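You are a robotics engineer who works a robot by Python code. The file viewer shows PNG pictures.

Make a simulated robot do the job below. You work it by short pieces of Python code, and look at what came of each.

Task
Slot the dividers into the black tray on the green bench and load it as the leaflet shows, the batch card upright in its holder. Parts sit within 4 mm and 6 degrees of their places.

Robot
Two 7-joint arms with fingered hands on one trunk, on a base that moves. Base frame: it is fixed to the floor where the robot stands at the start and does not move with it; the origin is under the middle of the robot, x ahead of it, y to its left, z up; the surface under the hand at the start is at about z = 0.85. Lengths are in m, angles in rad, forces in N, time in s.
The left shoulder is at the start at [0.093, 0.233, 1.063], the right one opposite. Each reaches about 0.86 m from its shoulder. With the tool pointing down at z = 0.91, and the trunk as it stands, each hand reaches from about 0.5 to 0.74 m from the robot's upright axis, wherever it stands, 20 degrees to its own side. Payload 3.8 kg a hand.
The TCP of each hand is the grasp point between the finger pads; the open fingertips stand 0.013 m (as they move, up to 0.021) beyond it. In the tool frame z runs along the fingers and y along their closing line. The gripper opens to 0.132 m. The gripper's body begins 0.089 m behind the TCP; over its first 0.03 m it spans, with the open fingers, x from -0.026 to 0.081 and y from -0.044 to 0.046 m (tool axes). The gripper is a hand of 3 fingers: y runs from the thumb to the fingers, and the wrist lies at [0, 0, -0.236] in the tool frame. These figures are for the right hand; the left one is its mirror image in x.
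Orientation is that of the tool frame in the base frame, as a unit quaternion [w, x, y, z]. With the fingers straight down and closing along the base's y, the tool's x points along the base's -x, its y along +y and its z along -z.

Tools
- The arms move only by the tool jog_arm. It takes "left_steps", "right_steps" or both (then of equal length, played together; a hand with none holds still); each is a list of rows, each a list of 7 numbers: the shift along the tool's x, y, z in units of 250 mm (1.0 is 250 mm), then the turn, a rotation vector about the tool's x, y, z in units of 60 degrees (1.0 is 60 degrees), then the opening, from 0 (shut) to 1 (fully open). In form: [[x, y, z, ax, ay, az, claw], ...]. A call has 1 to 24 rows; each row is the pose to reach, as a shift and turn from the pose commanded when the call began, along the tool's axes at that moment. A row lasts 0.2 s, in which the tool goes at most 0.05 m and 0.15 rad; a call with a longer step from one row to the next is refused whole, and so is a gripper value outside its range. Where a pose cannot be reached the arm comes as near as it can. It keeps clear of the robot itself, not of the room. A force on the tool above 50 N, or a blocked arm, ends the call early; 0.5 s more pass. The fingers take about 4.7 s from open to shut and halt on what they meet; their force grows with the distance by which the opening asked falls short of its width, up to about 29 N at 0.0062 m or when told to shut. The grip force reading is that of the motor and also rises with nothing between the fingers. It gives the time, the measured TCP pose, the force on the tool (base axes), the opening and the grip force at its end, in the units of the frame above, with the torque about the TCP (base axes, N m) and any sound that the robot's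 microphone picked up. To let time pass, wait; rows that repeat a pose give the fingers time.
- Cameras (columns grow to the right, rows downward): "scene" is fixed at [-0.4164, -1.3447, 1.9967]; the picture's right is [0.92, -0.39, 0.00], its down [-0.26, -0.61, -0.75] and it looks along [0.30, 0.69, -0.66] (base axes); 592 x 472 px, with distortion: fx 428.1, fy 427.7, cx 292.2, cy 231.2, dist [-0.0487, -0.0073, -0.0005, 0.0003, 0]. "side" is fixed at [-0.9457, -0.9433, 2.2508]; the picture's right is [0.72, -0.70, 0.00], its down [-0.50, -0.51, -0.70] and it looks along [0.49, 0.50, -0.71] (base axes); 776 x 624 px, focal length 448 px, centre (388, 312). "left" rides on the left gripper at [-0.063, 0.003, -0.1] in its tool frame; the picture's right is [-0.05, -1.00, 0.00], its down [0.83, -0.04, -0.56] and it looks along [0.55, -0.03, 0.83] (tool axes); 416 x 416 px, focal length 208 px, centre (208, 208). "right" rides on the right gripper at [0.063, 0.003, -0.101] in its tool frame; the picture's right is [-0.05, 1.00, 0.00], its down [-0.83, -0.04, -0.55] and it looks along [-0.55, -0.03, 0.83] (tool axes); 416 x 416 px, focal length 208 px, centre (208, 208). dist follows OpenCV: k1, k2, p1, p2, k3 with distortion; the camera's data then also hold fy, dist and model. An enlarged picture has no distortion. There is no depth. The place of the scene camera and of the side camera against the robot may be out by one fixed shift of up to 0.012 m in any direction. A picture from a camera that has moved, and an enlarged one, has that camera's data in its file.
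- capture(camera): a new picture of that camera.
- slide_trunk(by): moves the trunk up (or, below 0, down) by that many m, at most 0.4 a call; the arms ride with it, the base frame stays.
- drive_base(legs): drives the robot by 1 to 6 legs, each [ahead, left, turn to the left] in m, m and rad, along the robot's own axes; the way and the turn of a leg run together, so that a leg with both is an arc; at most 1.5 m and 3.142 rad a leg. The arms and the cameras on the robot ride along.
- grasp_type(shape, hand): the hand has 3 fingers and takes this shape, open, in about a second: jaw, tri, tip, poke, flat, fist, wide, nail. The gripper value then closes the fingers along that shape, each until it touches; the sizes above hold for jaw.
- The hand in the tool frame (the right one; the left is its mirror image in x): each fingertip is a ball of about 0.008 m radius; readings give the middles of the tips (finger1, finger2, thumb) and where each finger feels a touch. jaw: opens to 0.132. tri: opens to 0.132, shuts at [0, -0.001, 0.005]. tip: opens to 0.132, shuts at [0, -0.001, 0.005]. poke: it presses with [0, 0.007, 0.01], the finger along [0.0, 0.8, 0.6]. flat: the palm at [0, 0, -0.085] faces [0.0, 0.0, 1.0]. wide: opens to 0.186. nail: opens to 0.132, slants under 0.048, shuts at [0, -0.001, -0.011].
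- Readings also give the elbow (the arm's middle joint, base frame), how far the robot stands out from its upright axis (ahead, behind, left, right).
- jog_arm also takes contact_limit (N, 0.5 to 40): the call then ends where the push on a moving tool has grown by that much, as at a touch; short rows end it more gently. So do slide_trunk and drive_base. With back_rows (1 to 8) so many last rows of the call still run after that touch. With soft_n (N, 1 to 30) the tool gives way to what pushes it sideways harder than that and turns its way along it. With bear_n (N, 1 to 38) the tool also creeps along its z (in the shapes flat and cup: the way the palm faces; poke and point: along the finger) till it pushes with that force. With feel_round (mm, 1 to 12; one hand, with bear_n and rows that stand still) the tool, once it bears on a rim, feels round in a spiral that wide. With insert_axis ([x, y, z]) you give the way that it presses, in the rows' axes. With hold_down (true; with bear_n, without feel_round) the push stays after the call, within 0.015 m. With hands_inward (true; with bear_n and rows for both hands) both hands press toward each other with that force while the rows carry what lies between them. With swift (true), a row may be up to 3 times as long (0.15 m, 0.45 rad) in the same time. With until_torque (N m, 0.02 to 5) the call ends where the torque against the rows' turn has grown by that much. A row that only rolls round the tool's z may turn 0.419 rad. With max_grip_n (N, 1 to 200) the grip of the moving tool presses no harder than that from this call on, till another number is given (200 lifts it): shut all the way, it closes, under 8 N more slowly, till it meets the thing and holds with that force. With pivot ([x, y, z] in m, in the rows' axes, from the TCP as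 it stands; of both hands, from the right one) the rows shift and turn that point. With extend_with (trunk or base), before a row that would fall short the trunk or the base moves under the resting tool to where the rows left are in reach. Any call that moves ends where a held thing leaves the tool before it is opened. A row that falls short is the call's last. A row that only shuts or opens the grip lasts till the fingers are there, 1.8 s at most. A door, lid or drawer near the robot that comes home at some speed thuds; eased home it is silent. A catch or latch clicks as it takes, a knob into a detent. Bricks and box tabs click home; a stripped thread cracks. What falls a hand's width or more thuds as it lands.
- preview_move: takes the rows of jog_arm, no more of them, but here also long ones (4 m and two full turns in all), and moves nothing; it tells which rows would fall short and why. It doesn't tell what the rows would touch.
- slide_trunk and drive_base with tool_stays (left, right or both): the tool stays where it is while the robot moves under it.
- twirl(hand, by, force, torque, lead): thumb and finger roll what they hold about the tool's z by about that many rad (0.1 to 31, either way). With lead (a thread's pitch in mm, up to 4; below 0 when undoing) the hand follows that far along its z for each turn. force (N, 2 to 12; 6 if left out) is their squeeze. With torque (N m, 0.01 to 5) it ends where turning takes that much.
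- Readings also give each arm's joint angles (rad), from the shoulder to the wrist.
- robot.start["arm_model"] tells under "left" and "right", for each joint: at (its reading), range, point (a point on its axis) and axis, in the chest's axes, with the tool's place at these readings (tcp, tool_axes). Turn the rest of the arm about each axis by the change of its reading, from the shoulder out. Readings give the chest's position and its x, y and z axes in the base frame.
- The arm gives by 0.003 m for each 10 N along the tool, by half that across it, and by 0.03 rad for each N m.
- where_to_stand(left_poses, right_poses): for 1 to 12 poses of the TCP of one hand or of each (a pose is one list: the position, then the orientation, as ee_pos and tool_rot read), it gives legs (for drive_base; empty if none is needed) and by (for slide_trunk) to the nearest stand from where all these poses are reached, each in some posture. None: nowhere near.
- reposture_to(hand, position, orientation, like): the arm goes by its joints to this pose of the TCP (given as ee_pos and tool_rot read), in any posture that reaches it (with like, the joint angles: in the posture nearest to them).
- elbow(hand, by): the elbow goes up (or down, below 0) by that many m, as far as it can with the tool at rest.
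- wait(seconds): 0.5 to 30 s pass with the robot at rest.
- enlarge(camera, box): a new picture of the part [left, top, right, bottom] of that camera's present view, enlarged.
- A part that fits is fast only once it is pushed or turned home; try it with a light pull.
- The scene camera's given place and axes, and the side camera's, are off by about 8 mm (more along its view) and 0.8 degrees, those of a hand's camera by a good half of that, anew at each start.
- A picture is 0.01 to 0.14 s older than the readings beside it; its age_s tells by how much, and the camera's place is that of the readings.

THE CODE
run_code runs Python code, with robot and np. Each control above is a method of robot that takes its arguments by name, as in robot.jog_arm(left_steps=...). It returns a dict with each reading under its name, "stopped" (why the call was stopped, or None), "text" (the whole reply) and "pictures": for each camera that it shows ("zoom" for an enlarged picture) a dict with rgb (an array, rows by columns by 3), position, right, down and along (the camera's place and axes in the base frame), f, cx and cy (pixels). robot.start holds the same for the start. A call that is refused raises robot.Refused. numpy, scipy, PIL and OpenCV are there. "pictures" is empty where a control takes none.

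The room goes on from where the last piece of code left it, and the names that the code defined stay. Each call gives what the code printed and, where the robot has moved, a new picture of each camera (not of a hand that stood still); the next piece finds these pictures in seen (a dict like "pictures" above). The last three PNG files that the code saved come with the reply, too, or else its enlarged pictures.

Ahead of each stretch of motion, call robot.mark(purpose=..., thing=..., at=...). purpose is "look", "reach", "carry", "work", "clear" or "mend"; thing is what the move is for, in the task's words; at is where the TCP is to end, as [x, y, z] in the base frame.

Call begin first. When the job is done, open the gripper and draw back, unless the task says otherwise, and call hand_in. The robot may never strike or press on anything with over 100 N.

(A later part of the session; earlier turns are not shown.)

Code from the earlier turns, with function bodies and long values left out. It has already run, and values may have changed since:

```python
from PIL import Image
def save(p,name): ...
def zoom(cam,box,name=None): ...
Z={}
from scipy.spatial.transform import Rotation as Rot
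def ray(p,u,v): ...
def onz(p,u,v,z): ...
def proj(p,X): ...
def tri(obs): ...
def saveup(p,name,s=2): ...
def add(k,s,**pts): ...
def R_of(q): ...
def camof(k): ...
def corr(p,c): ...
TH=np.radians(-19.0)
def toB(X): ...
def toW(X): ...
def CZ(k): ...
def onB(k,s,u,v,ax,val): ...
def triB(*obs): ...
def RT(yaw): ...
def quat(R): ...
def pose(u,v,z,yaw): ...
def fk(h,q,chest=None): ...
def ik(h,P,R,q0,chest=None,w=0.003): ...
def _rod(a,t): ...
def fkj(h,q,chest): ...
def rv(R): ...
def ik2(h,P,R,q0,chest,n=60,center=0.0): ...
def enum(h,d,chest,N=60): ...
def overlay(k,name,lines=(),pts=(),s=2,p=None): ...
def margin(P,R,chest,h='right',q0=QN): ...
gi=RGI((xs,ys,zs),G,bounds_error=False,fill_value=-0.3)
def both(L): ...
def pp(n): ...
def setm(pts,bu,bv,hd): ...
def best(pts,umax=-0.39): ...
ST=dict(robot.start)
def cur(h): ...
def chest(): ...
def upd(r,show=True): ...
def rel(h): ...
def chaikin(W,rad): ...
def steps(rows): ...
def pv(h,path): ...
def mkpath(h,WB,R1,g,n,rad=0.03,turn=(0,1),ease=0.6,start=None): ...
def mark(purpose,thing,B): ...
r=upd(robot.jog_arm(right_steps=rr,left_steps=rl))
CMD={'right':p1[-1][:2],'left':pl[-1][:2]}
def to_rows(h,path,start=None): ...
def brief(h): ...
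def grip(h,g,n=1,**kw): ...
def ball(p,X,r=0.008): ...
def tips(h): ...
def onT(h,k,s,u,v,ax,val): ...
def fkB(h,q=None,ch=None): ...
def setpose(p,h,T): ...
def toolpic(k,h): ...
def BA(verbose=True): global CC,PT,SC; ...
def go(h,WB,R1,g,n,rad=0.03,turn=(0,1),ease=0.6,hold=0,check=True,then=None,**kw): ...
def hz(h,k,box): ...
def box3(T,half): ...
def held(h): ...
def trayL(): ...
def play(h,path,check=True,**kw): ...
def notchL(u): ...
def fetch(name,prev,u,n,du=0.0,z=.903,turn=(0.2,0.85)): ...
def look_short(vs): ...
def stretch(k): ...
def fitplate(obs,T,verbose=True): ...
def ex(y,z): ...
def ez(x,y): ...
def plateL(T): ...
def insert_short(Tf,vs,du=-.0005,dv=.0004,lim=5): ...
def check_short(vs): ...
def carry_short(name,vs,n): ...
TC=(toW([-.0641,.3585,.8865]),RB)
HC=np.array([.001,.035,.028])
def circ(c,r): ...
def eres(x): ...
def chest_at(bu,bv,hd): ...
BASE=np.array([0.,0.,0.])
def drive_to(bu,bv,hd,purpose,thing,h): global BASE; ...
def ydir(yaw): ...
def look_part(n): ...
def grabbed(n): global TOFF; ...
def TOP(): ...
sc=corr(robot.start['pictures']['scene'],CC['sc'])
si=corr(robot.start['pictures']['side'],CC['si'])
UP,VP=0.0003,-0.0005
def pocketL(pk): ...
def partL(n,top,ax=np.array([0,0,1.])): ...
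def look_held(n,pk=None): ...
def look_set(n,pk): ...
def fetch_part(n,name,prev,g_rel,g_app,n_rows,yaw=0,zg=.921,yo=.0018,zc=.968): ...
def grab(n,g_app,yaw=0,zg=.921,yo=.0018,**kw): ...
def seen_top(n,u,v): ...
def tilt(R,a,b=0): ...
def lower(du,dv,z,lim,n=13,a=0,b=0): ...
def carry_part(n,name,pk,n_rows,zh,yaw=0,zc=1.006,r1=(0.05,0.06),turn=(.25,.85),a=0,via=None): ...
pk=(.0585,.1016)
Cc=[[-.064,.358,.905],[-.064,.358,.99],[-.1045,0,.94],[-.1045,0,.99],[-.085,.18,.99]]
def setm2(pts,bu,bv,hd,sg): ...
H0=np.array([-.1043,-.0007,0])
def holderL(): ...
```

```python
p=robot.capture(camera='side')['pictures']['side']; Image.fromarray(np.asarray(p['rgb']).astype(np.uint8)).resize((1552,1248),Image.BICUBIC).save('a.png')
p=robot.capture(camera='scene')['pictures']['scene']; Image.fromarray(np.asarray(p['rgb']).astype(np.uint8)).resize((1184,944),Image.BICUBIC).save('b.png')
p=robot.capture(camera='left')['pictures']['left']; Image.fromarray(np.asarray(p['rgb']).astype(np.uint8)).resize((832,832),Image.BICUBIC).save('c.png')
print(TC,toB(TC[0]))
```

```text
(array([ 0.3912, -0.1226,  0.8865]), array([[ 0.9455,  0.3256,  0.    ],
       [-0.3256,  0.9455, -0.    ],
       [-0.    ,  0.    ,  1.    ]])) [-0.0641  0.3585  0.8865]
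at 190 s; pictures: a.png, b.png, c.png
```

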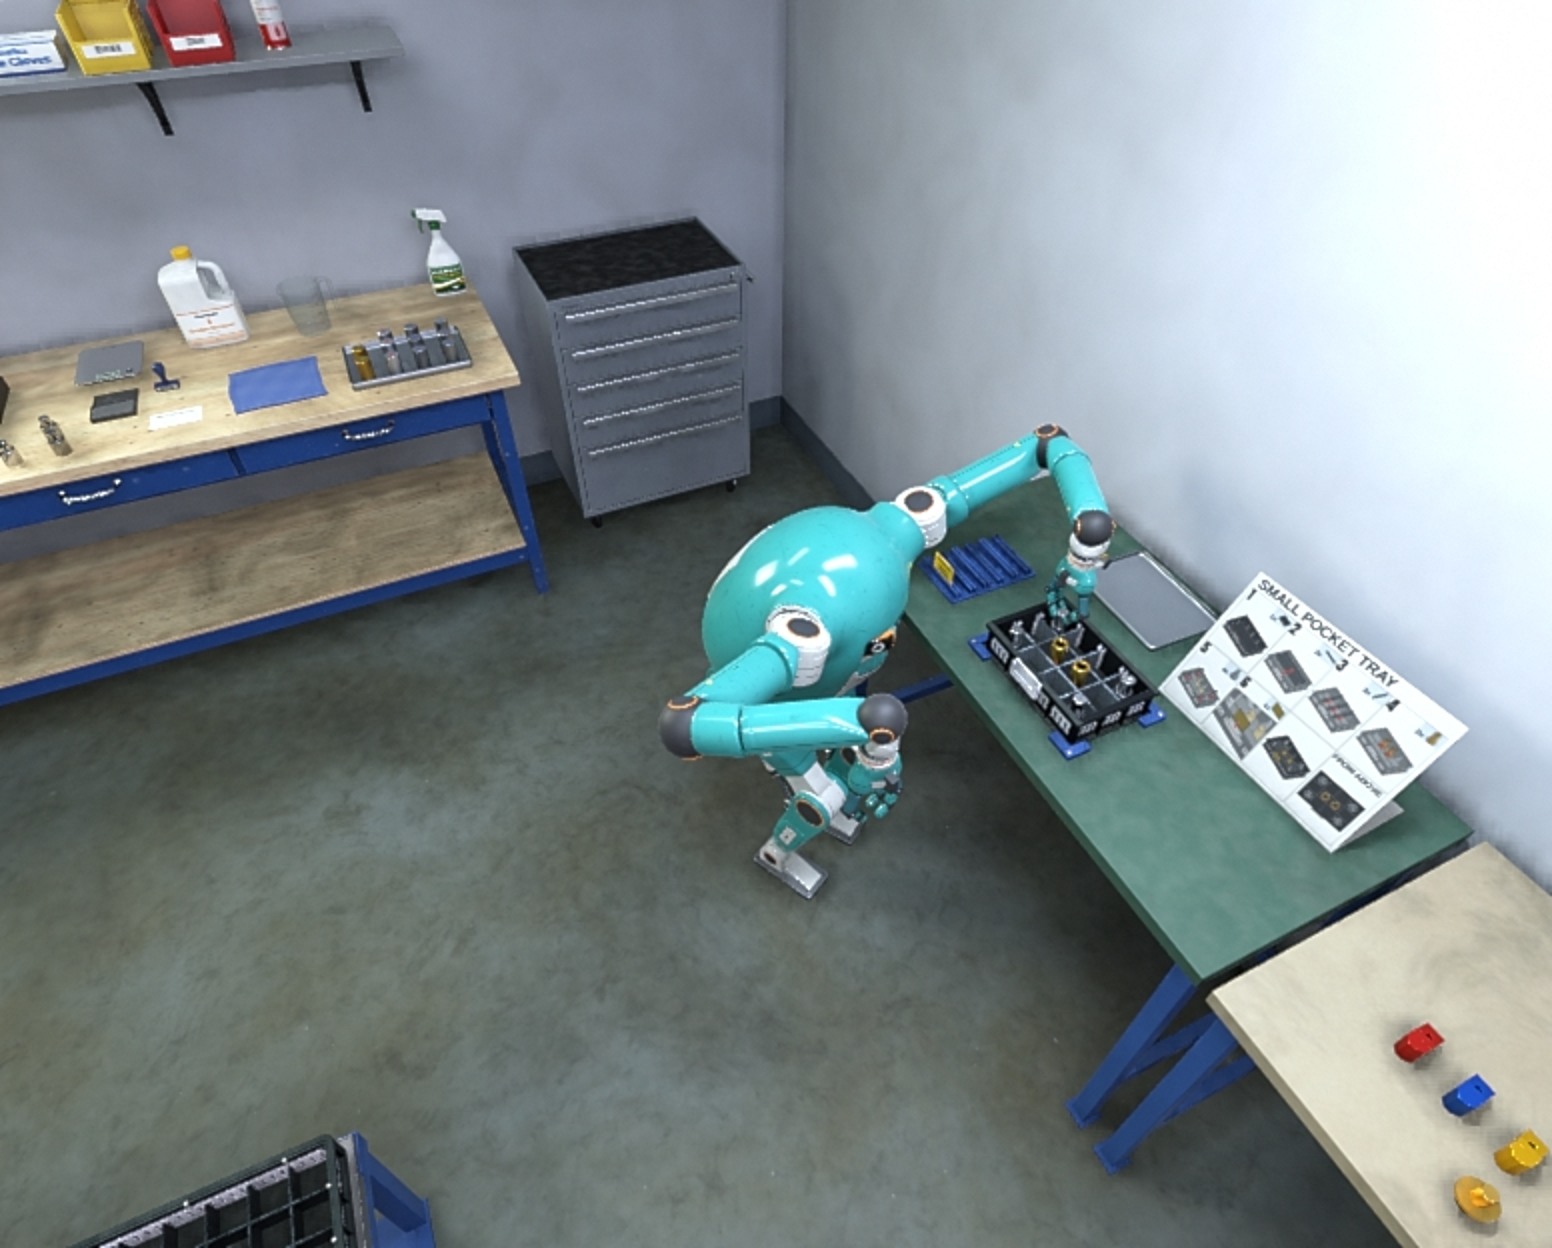

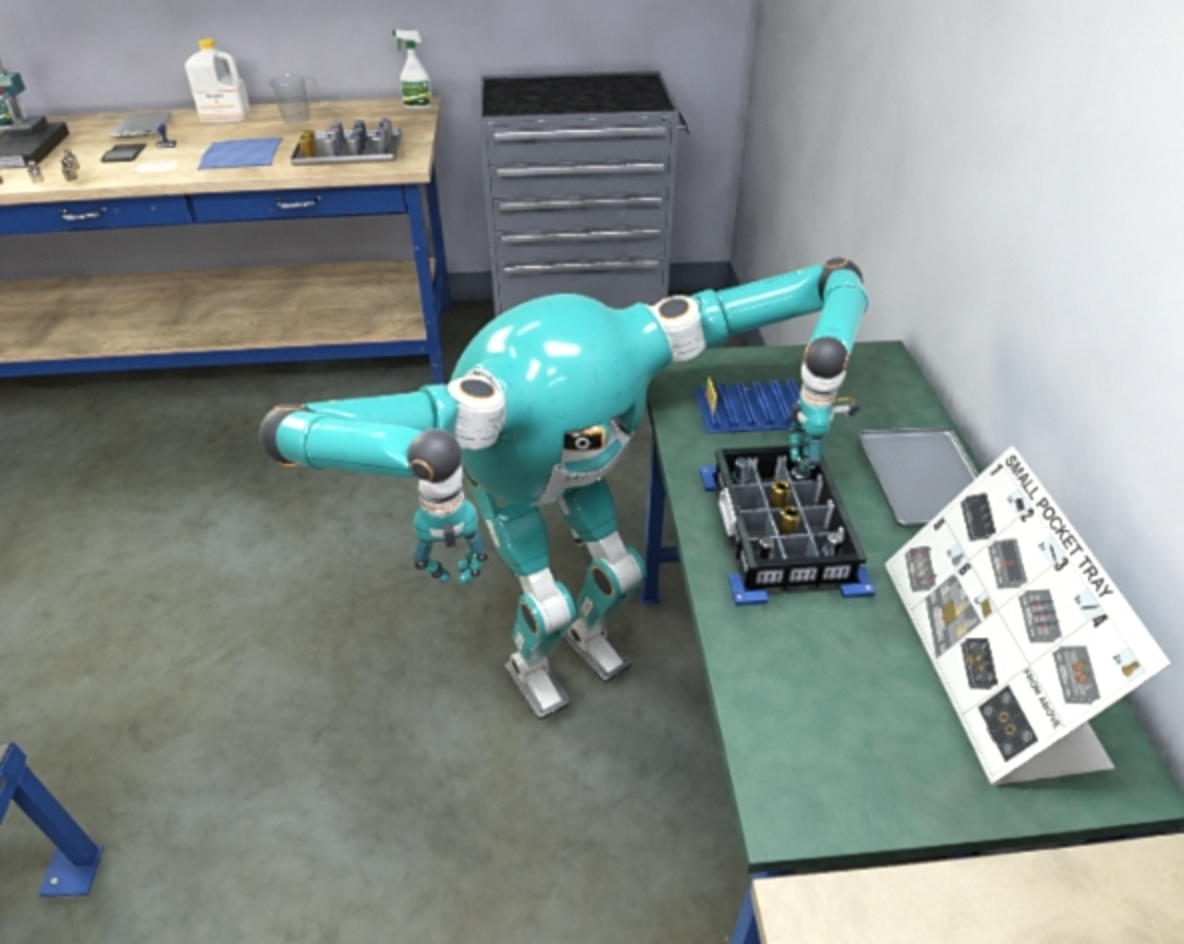

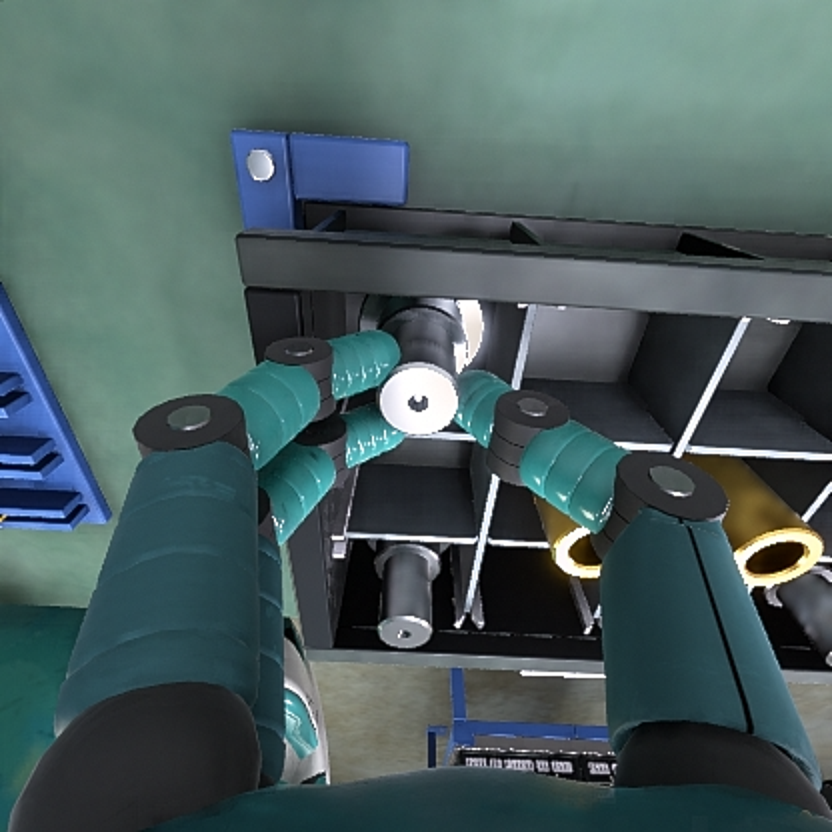

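```python
c=toB(CMD['left'][0]); end=[.14,.235,1.02]
mark('clear','fourth shaft',end)
grip('left',.18)
print(ST['left_opening'],ST['left_contact_force'])
assert ST['left_opening']>0.021
r=go('left',[[c[0],c[1],1.0],end],RT(-10),lambda t:.18+.22*np.clip((t-.35)/.65,0,1),14,rad=.035,turn=(.35,1))
print(r['stopped'])
```

```text
t 191.5 stopped: None | pos [0.0588 0.0982 0.9287] ypr [ 0.01 -0.47  1.36] open 0.0207 grip 0.1 F [-0.6  0.5 -0.7] M [-0.03  0.04  0.01]
   q [2.117, 1.602, -1.318, 2.115, -1.244, 1.63, 0.475] tips [[-0.0122, 0.0209, 0.0048], [0.0119, 0.0168, 0.0044], [-0.0004, -0.0177, 0.0043]] meas-cmd [ 0.0009 -0.0009  0.0003]
   > left_mean force: [-0.43, -0.52, -0.56]
   > right_mean force: [-0.03, 0.08, 0.02]
0.0207 [-0.4, 0.7, -0.7]
Traceback (most recent call last):
  File "code79", line 5, in <module>
    assert ST['left_opening']>0.021
           ^^^^^^^^^^^^^^^^^^^^^^^^
AssertionError
at 192 s; pictures: scene, left, side
```

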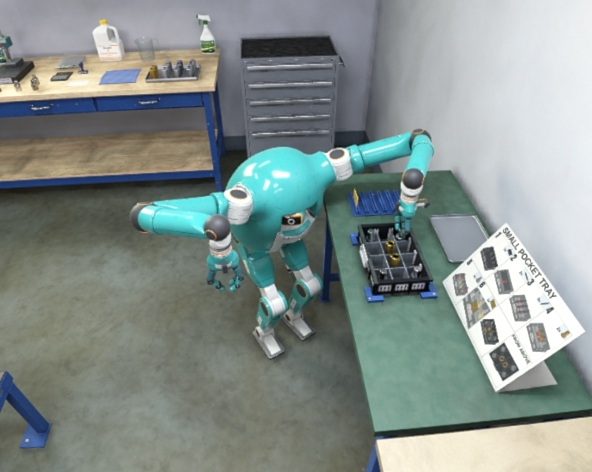

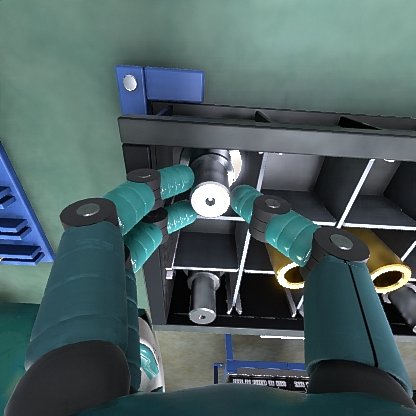

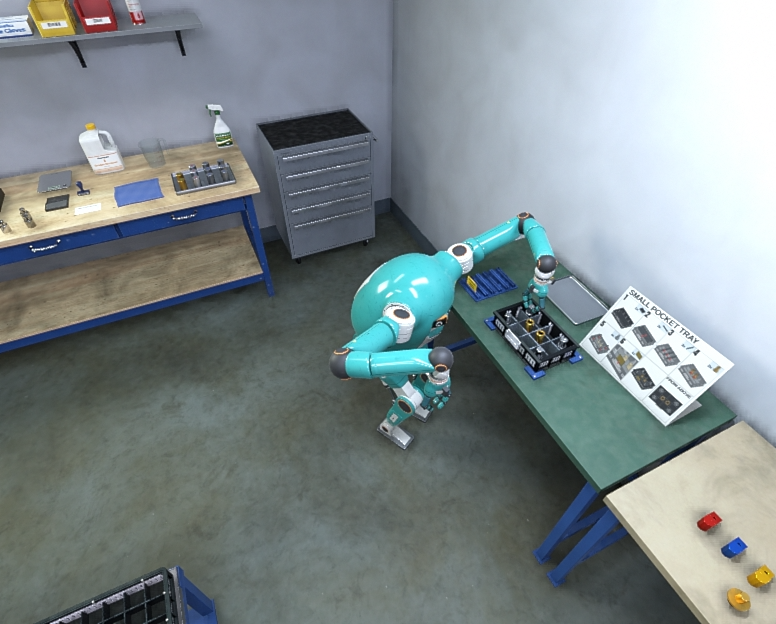

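```python
r=go('left',[[c[0],c[1],1.0],end],RT(-10),lambda t:.18+.22*np.clip((t-.35)/.65,0,1),14,rad=.035,turn=(.35,1))
print(r['stopped'])
Z['sc_t']=zoom('scene',[342,218,447,303]); Z['si_t']=zoom('side',[480,295,588,382])
L=[];P=[]
for n,pk in [('B',(0,.03375)),('B',(0,-.03375))]+[('S',(a*.0585,b*.1016)) for a in(-1,1) for b in(-1,1)]:
    top=toW([UP+pk[0],VP+pk[1],.854+(.0755 if n=='B' else .0785)]); P.append(top)
overlay('sc_t','a.png',[],P,1.5); overlay('si_t','b.png',[],P,1.5)
```

```text
t 194.8 stopped: None | pos [0.1398 0.2359 1.0205] ypr [-9.96  0.12  0.11] open 0.0527 grip 0.0 F [-0.5 -0.1 -0.6] M [-0.01 -0.03 -0.01]
   q [2.155, 2.063, -1.166, 2.053, -1.089, 1.887, -0.124] tips [[-0.0121, 0.0341, 0.0048], [0.0122, 0.0341, 0.0054], [-0.0002, -0.0347, 0.0045]] meas-cmd [-0.0002  0.0009  0.0005]
   fk [0.1405 0.2359 1.0192] [-9.8521  0.2793  0.0926] cmd [0.14  0.235 1.02 ]
None
at 195 s; pictures: scene, left, side, a.png, b.png
```

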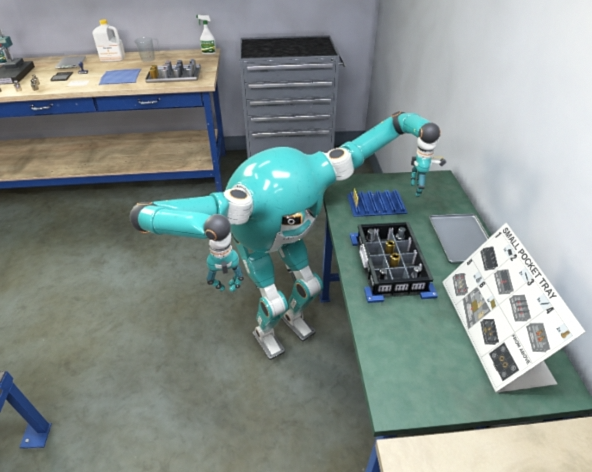

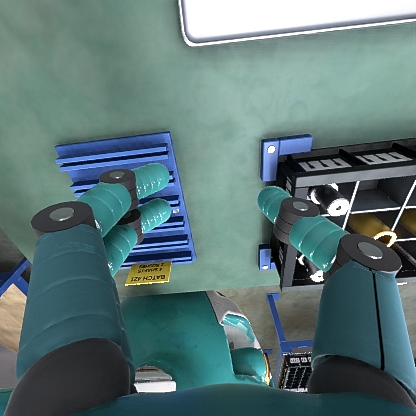

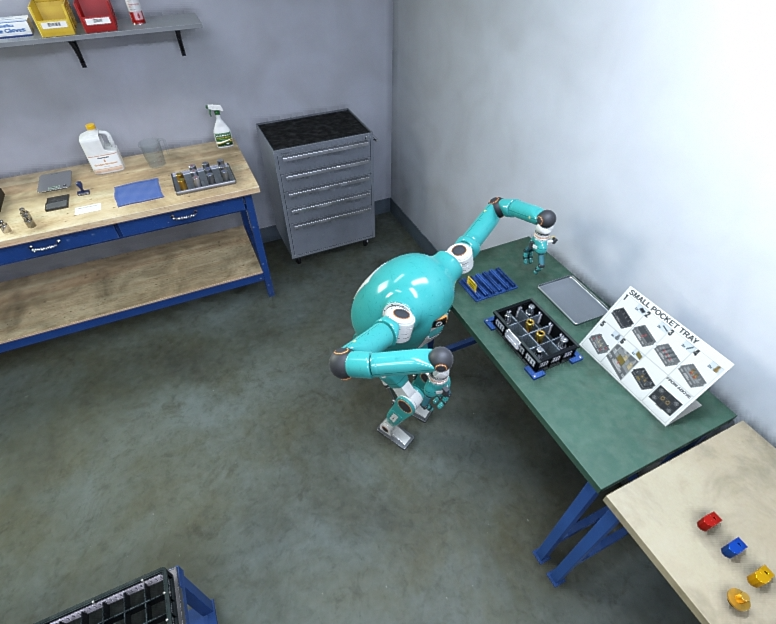

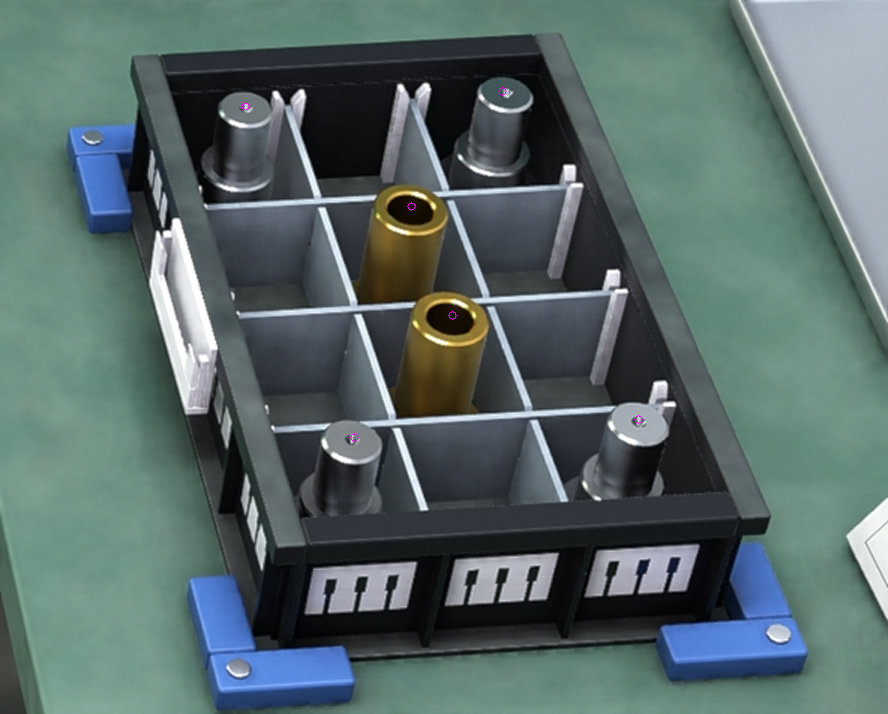

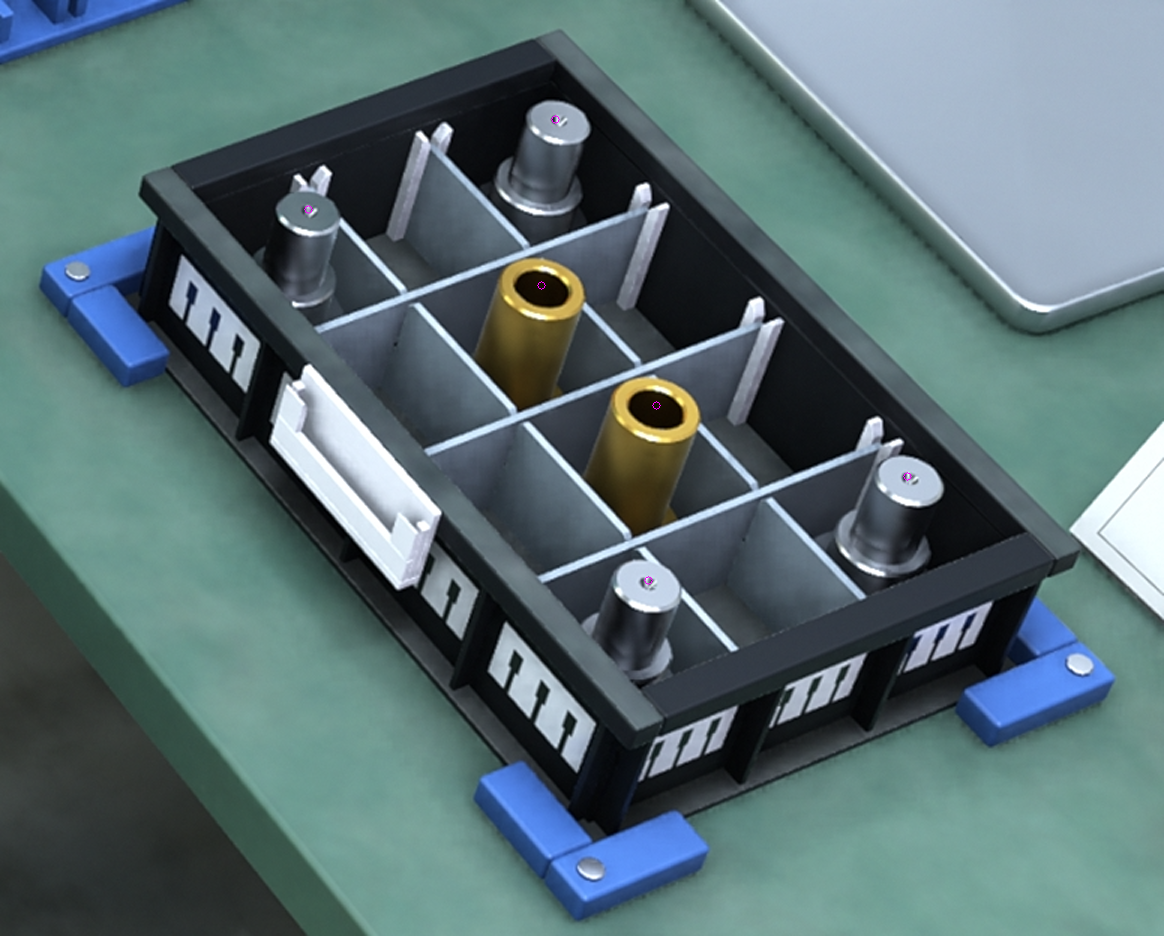

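```python
u=proj(sc,TC[0]); Z['sc_c']=zoom('scene',[int(u[0]-22),int(u[1]-17),int(u[0]+22),int(u[1]+18)])
u=proj(si,TC[0]); Z['si_c']=zoom('side',[int(u[0]-18),int(u[1]-14),int(u[0]+18),int(u[1]+15)])
overlay('sc_c','a.png',box3(TC,HC),[],1.5); overlay('si_c','b.png',box3(TC,HC),[],1.5)
zoom('side',[575,280,740,430],'c.png')
```

```text
at 195 s; pictures: a.png, b.png, c.png
```

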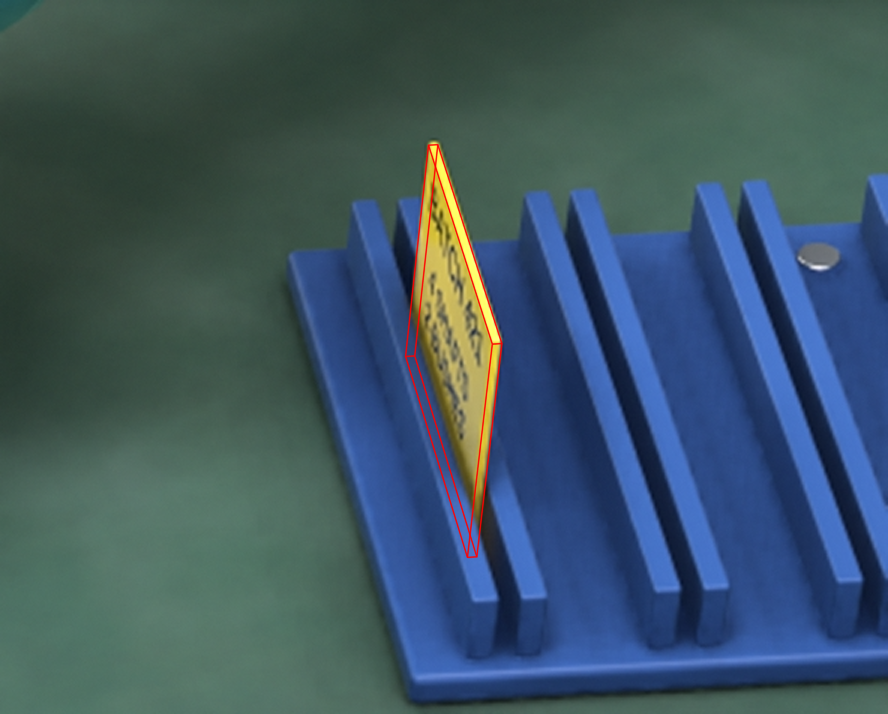

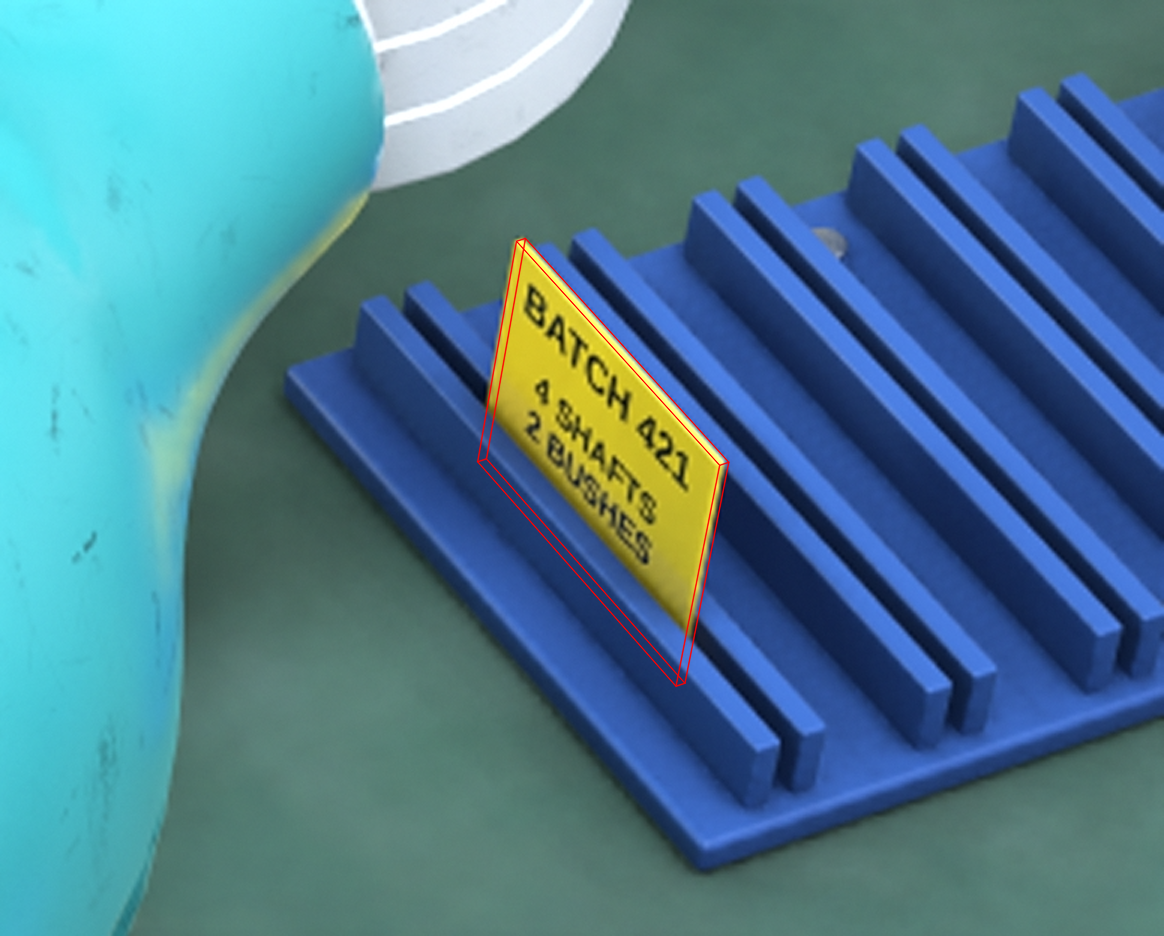

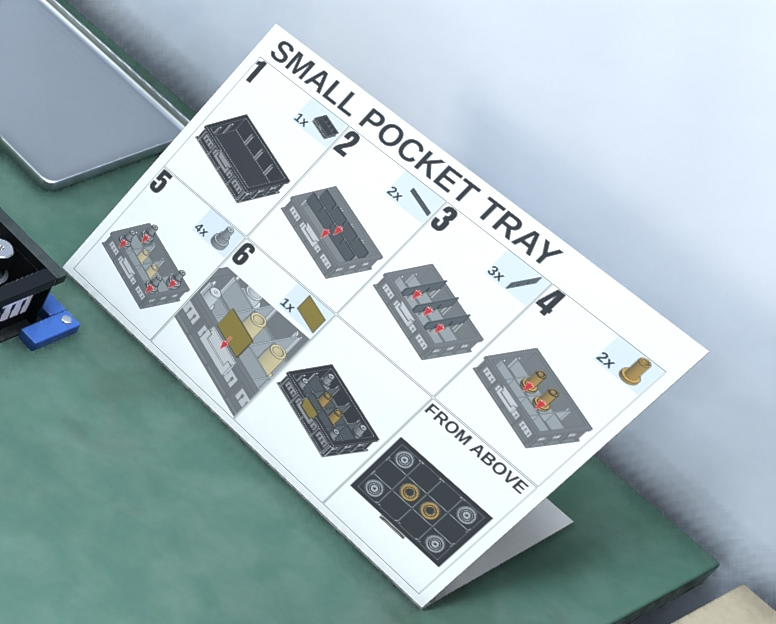

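```python
def virt(stand):
    bu,bv,hd=stand; Pw=toW([bu,bv,0]); dl=TH+np.radians(hd)-BASE[2]; Rd=Rot.from_euler('z',-dl).as_matrix(); B0=np.array([BASE[0],BASE[1],0])
    return lambda P,R:(B0+Rd@(P-Pw),Rd@R)
for stand in [(-.40,.34,-30),(-.42,.34,-25),(-.40,.34,-40),(-.3957,.3329,-59.6)]:
    f=virt(stand)
    W=[([-.064,.3585,.97],RT(90)),([-.064,.3585,.909],RT(90)),([-.064,.3585,1.0],RT(90)),([-.105,0,1.0],RT(90)),([-.105,0,.94],tilt(RT(90),0,3))]
    path=[(*f(toW(p),R),.3) for p,R in W]
    print(stand,robot.preview_move(right_steps=to_rows('right',path,CMD['right']))['text'])
```

```text
(-0.4, 0.34, -30) every row is in reach
right fingertips at the last pose, as now bent (base frame): [[-0.009, -0.483, 0.937], [0.009, -0.467, 0.937], [0.019, -0.496, 0.936]]
(-0.42, 0.34, -25) every row is in reach
right fingertips at the last pose, as now bent (base frame): [[-0.035, -0.49, 0.937], [-0.016, -0.476, 0.937], [-0.009, -0.506, 0.936]]
(-0.4, 0.34, -40) every row is in reach
right fingertips at the last pose, as now bent (base frame): [[0.069, -0.49, 0.937], [0.084, -0.471, 0.937], [0.099, -0.498, 0.937]]
(-0.3957, 0.3329, -59.6) right hand would fall short: row 1, 2, 3, 4 (row 1: the arm would meet the other arm; short by 0.123 m and 0.471 rad; another posture of the arm reaches the last pose; with extend_with the robot looks for a place from which the rows are in reach)
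right fingertips at the last pose, as now bent (base frame): [[0.219, -0.456, 0.937], [0.226, -0.433, 0.937], [0.25, -0.454, 0.937]]
at 195 s; pictures: scene, side
```

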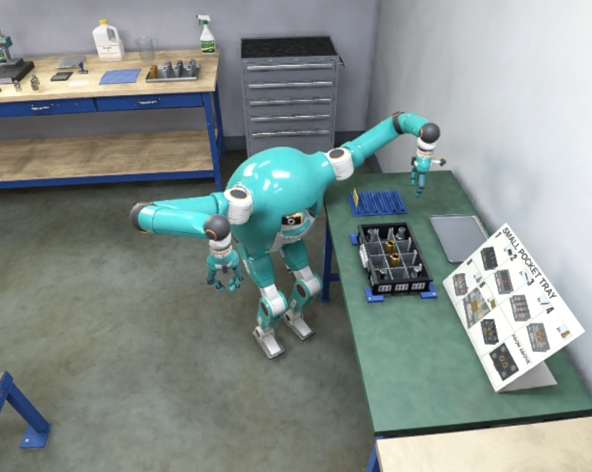

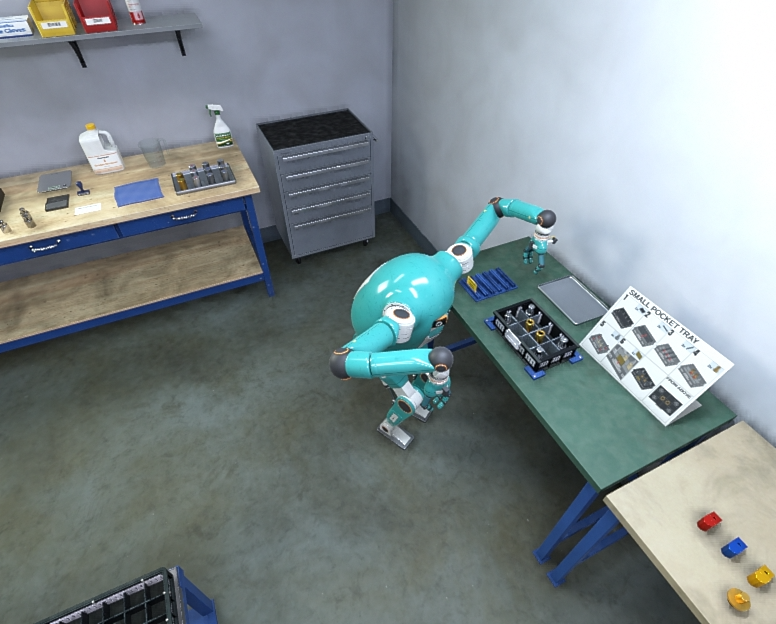

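```python
drive_to(-.40,.34,-30,'reach','batch card','right')
print(toB(CMD['right'][0]),toB(CMD['left'][0]),toB(np.array(ST['left_elbow'])),toB(np.array(ST['right_elbow'])))
path=mkpath('right',[[-.085,.12,1.01],[-.0641,.3585,1.0],[-.0641,.3585,.945]],RT(90),.13,24,rad=.06,turn=(0,.88),start=CMD['right'])
rows=np.array(to_rows('right',path,CMD['right']))
print(np.linalg.norm(np.diff(rows[:,:3],axis=0),axis=1).max()*.25,np.linalg.norm(np.diff(rows[:,3:6],axis=0),axis=1).max()*np.pi/3)
print(robot.preview_move(right_steps=rows.tolist())['text'])
```

```text
leg [-0.0081  0.002 ] 0.5167886665227787
time_s: 196.8
left_ee_pos: [0.6118, -0.0334, 1.0204]
left_tool_rot: [-0.002, -0.001, 1.0, 0.0]
left_contact_force: [0.2, -0.1, -0.1]
left_moment: [0.01, -0.02, 0.02]
left_opening: 0.0525
left_finger_force: 0.1
left_shape: jaw
left_fingertips: [[-0.0121, 0.0341, 0.0048], [0.0122, 0.0341, 0.0054], [-0.0002, -0.0347, 0.0045]]
left_joint angles: [2.155, 2.063, -1.166, 2.054, -1.091, 1.887, -0.124]
left_elbow: [0.5524, 0.2405, 1.1518]
right_ee_pos: [-0.0182, -0.5751, 0.9987]
right_tool_rot: [0.0, 0.562, 0.827, 0.001]
right_contact_force: [-0.1, 0.6, -0.6]
right_moment: [0.01, 0.02, 0.02]
right_opening: 0.0142
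right_finger_force: 0.1
right_shape: jaw
right_fingertips: [[0.0123, 0.0145, 0.005], [-0.0117, 0.0142, 0.0051], [-0.0003, -0.0156, 0.0039]]
right_joint angles: [2.002, 2.087, -1.101, 2.068, -1.108, 1.798, 2.436]
right_elbow: [-0.2836, -0.4567, 1.1561]
trunk travel left (down, up): [-0.351, 0.13]
robot x, y, heading: [0.0705, -0.034, -0.868]
stands out: [0.414, 0.28, 0.618, 0.617]
chest position: [0.0989, -0.0693, 1.0508]
chest axes: [[0.5659, -0.6671, -0.4845], [0.7625, 0.647, -0.0001], [0.3135, -0.3694, 0.8748]]
stand [-0.3961  0.3379  0.    ] -30.732736617355453
right (array([-0.3038, -0.2026,  0.9987]), array([-49.3973,  -0.03  ,   0.1106])) (array([-0.3035, -0.2041,  1.    ]), array([-49.4451,  -0.0967,   0.1426]))
left (array([0.1155, 0.5147, 1.0204]), array([19.1147,  0.2166, -0.0748])) (array([0.1155, 0.5137, 1.0202]), array([19.1696,  0.1977,  0.0221]))
[-0.3037 -0.2034  0.9993] [0.1155 0.5142 1.0203] [-0.0299  0.7543  1.1518] [-0.5933 -0.1771  1.1561]
0.03579540872505883 0.13243512320100226
every row is in reach
right fingertips at the last pose, as now bent (base frame): [[0.375, -0.13, 0.94], [0.383, -0.107, 0.94], [0.406, -0.128, 0.941]]
at 197 s; pictures: scene, right, left, side
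```

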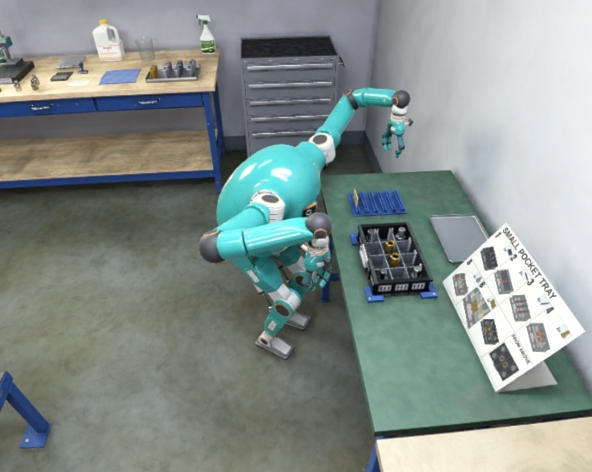

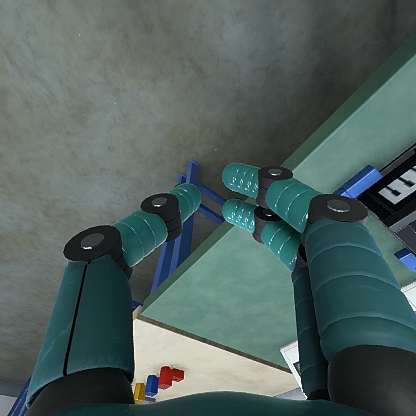

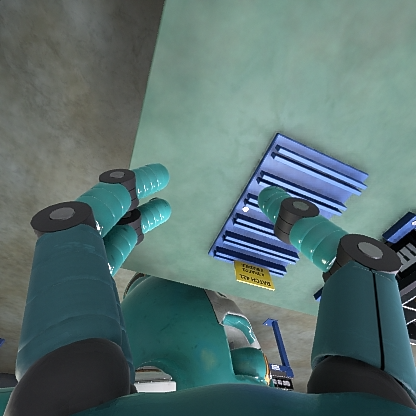

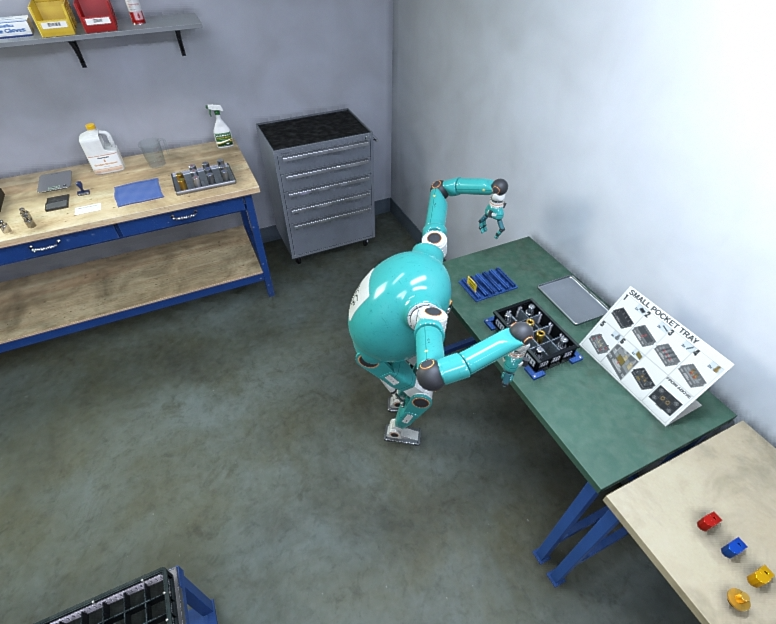

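```python
mark('reach','batch card',[-.0641,.3585,.94])
r=go('right',[[-.085,.12,1.01],[-.0641,.3585,1.0],[-.0641,.3585,.94]],RT(90),.13,24,rad=.06,turn=(0,.88))
hz('right','r_c',[100,100,340,340]); overlay('r_c','a.png',box3(TC,HC),list(tips('right')),2)
u=proj(sc,TC[0]+[0,0,.02]); Z['sc_c']=zoom('scene',[int(u[0]-26),int(u[1]-21),int(u[0]+26),int(u[1]+21)])
u=proj(si,TC[0]+[0,0,.02]); Z['si_c']=zoom('side',[int(u[0]-22),int(u[1]-17),int(u[0]+22),int(u[1]+18)])
overlay('sc_c','b.png',box3(TC,HC),list(tips('right')),1.5); overlay('si_c','c.png',box3(TC,HC),list(tips('right')),1.2)
```

```text
t 201.9 stopped: None | pos [-0.062   0.3581  0.9386] ypr [89.88  0.09  0.07] open 0.0196 grip 0.0 F [ 0.2 -0.2  0.3] M [ 0.01  0.   -0.01]
   q [2.391, 0.166, -1.176, 1.611, -1.319, 1.644, 1.459] tips [[0.012, 0.0173, 0.0047], [-0.0125, 0.0172, 0.0047], [0.0006, -0.0177, 0.0042]] meas-cmd [ 0.0021 -0.0004 -0.0014]
   fk [-0.063   0.3573  0.9392] [89.8423  0.0198  0.0523] cmd [-0.0641  0.3585  0.94  ]
at 202 s; pictures: scene, right, side, a.png, b.png, c.png
```

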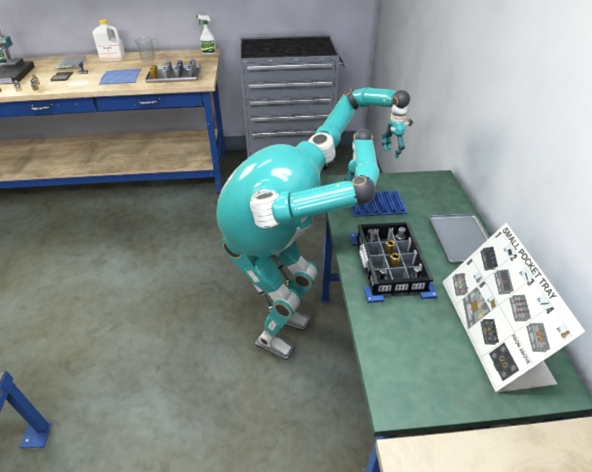

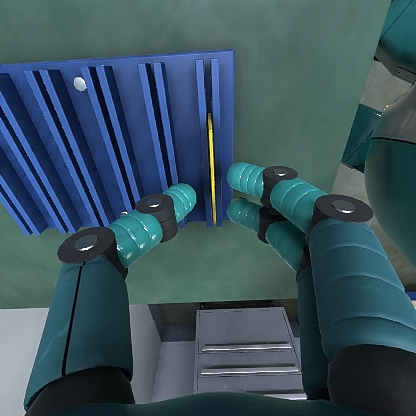

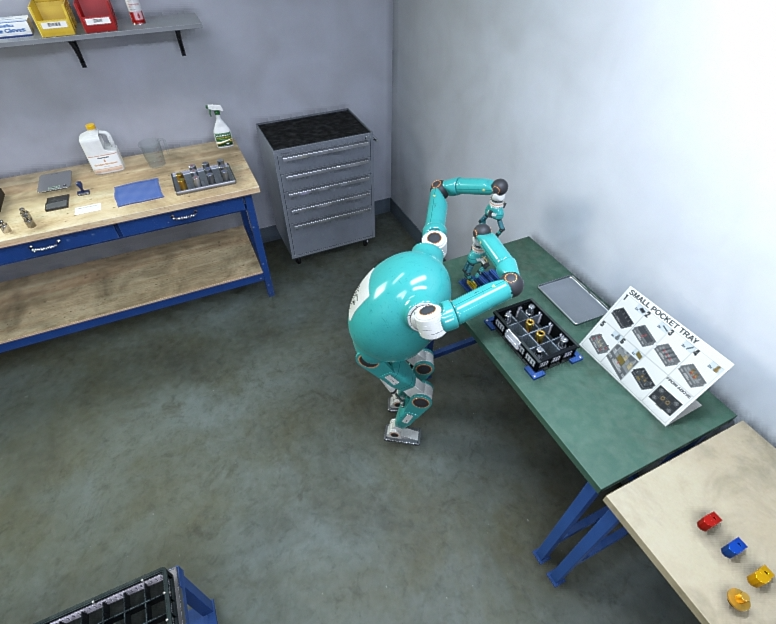

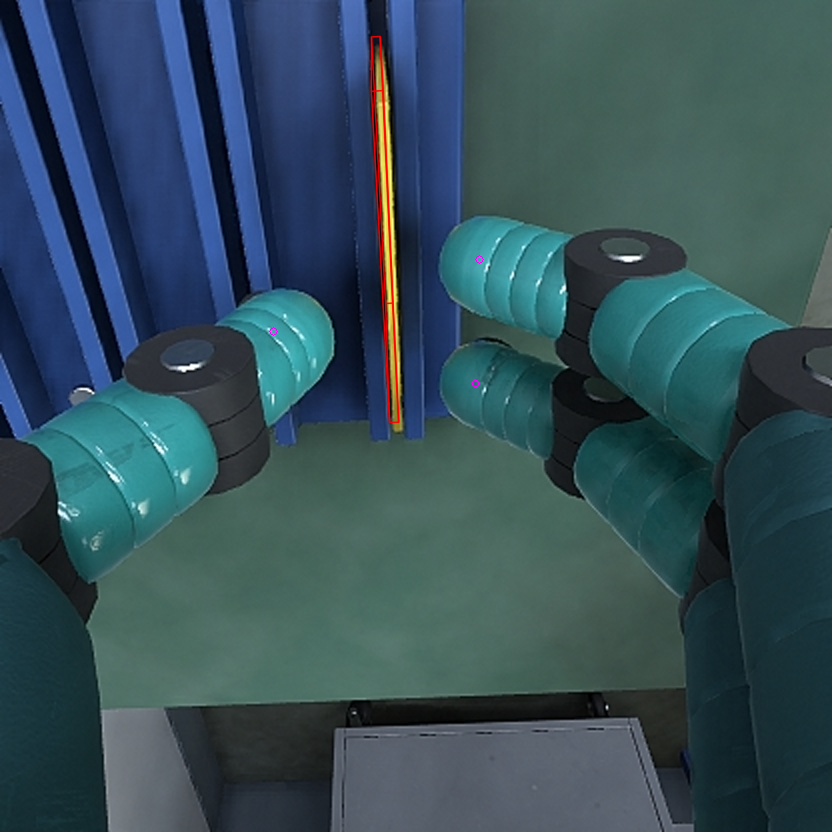

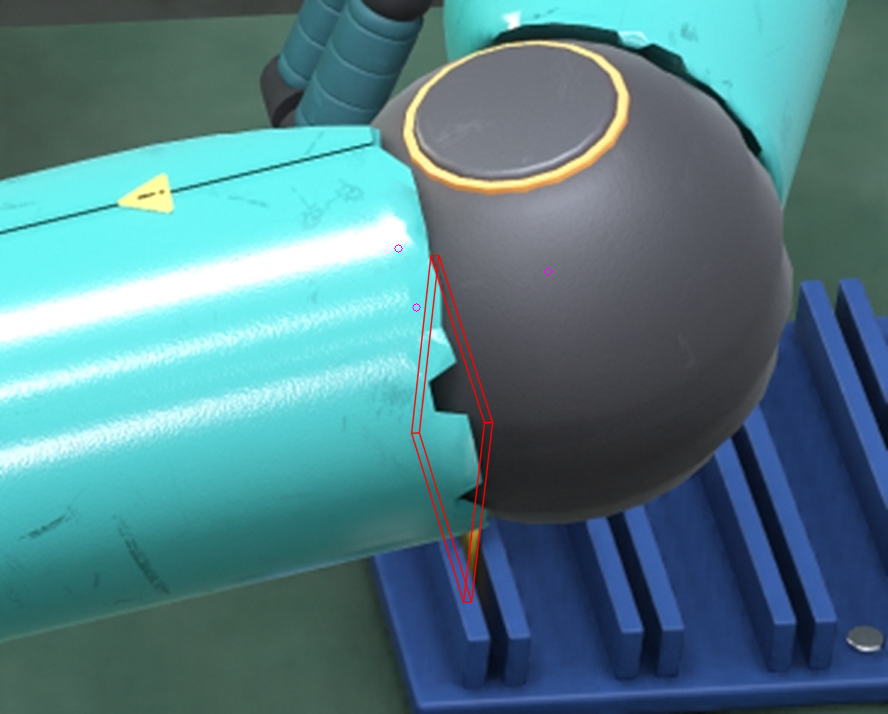

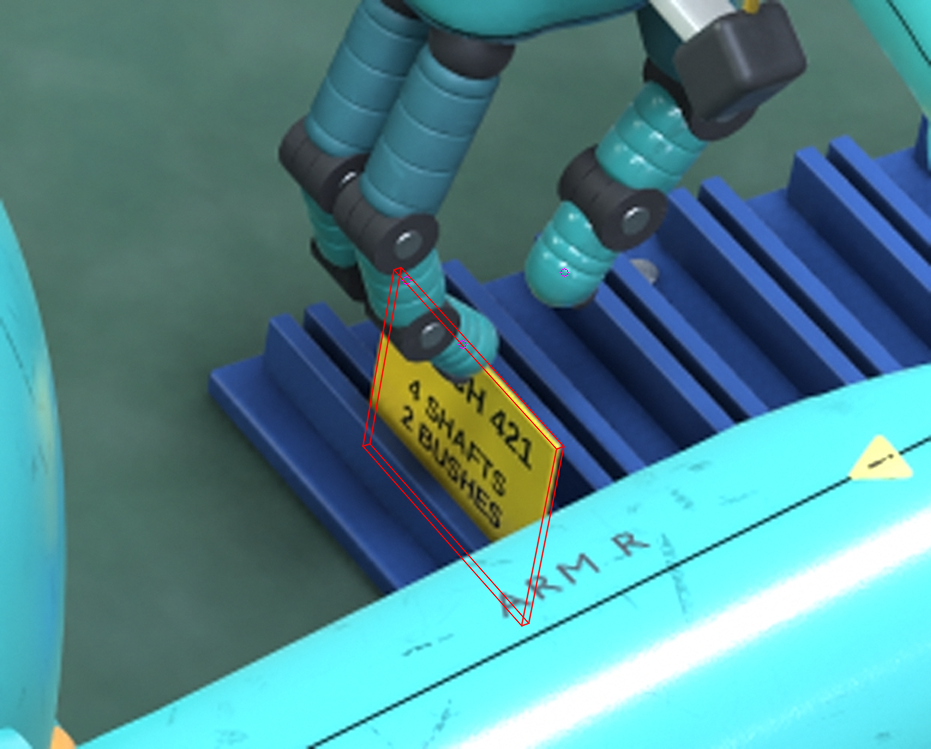

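```python
CMD['right']=(toW([-.0629,.3572,.9394]),CMD['right'][1])
G=[-.0644,.3585,.909]
mark('reach','batch card',G)
r=go('right',[G],RT(90),lambda t:.13-.035*t,5,then=0.0,max_grip_n=20)
print(ST.get('right_touch'))
hz('right','r_c',[100,60,340,300]); overlay('r_c','a.png',box3(TC,HC),[],2)
u=proj(si,TC[0]+[0,0,.01]); Z['si_c']=zoom('side',[int(u[0]-22),int(u[1]-17),int(u[0]+22),int(u[1]+18)])
overlay('si_c','c.png',box3(TC,HC),list(tips('right')),1.2)
```

```text
t 204.5 stopped: None | pos [-0.0645  0.3599  0.9098] ypr [89.88  0.09  0.07] open 0.0 grip 20.3 F [0.1 0.  0.4] M [0.02 0.03 0.01]
   q [2.349, 0.152, -1.22, 1.644, -1.363, 1.6, 1.482] tips [[0.0118, 0.0068, 0.0049], [-0.012, 0.0064, 0.0038], [0.0, -0.0059, 0.003]] meas-cmd [-0.0001  0.0014  0.0008]
   > right_touch: [[0.0118, 0.0018, 0.004], [-0.0121, 0.0022, 0.0035], [-0.0004, 0.0, 0.0035]]
   fk [-0.0656  0.3596  0.9099] [89.789   0.0486  0.1938] cmd [-0.0644  0.3585  0.909 ]
[[0.0118, 0.0018, 0.004], [-0.0121, 0.0022, 0.0035], [-0.0004, 0.0, 0.0035]]
at 205 s; pictures: scene, right, side, a.png, c.png
```

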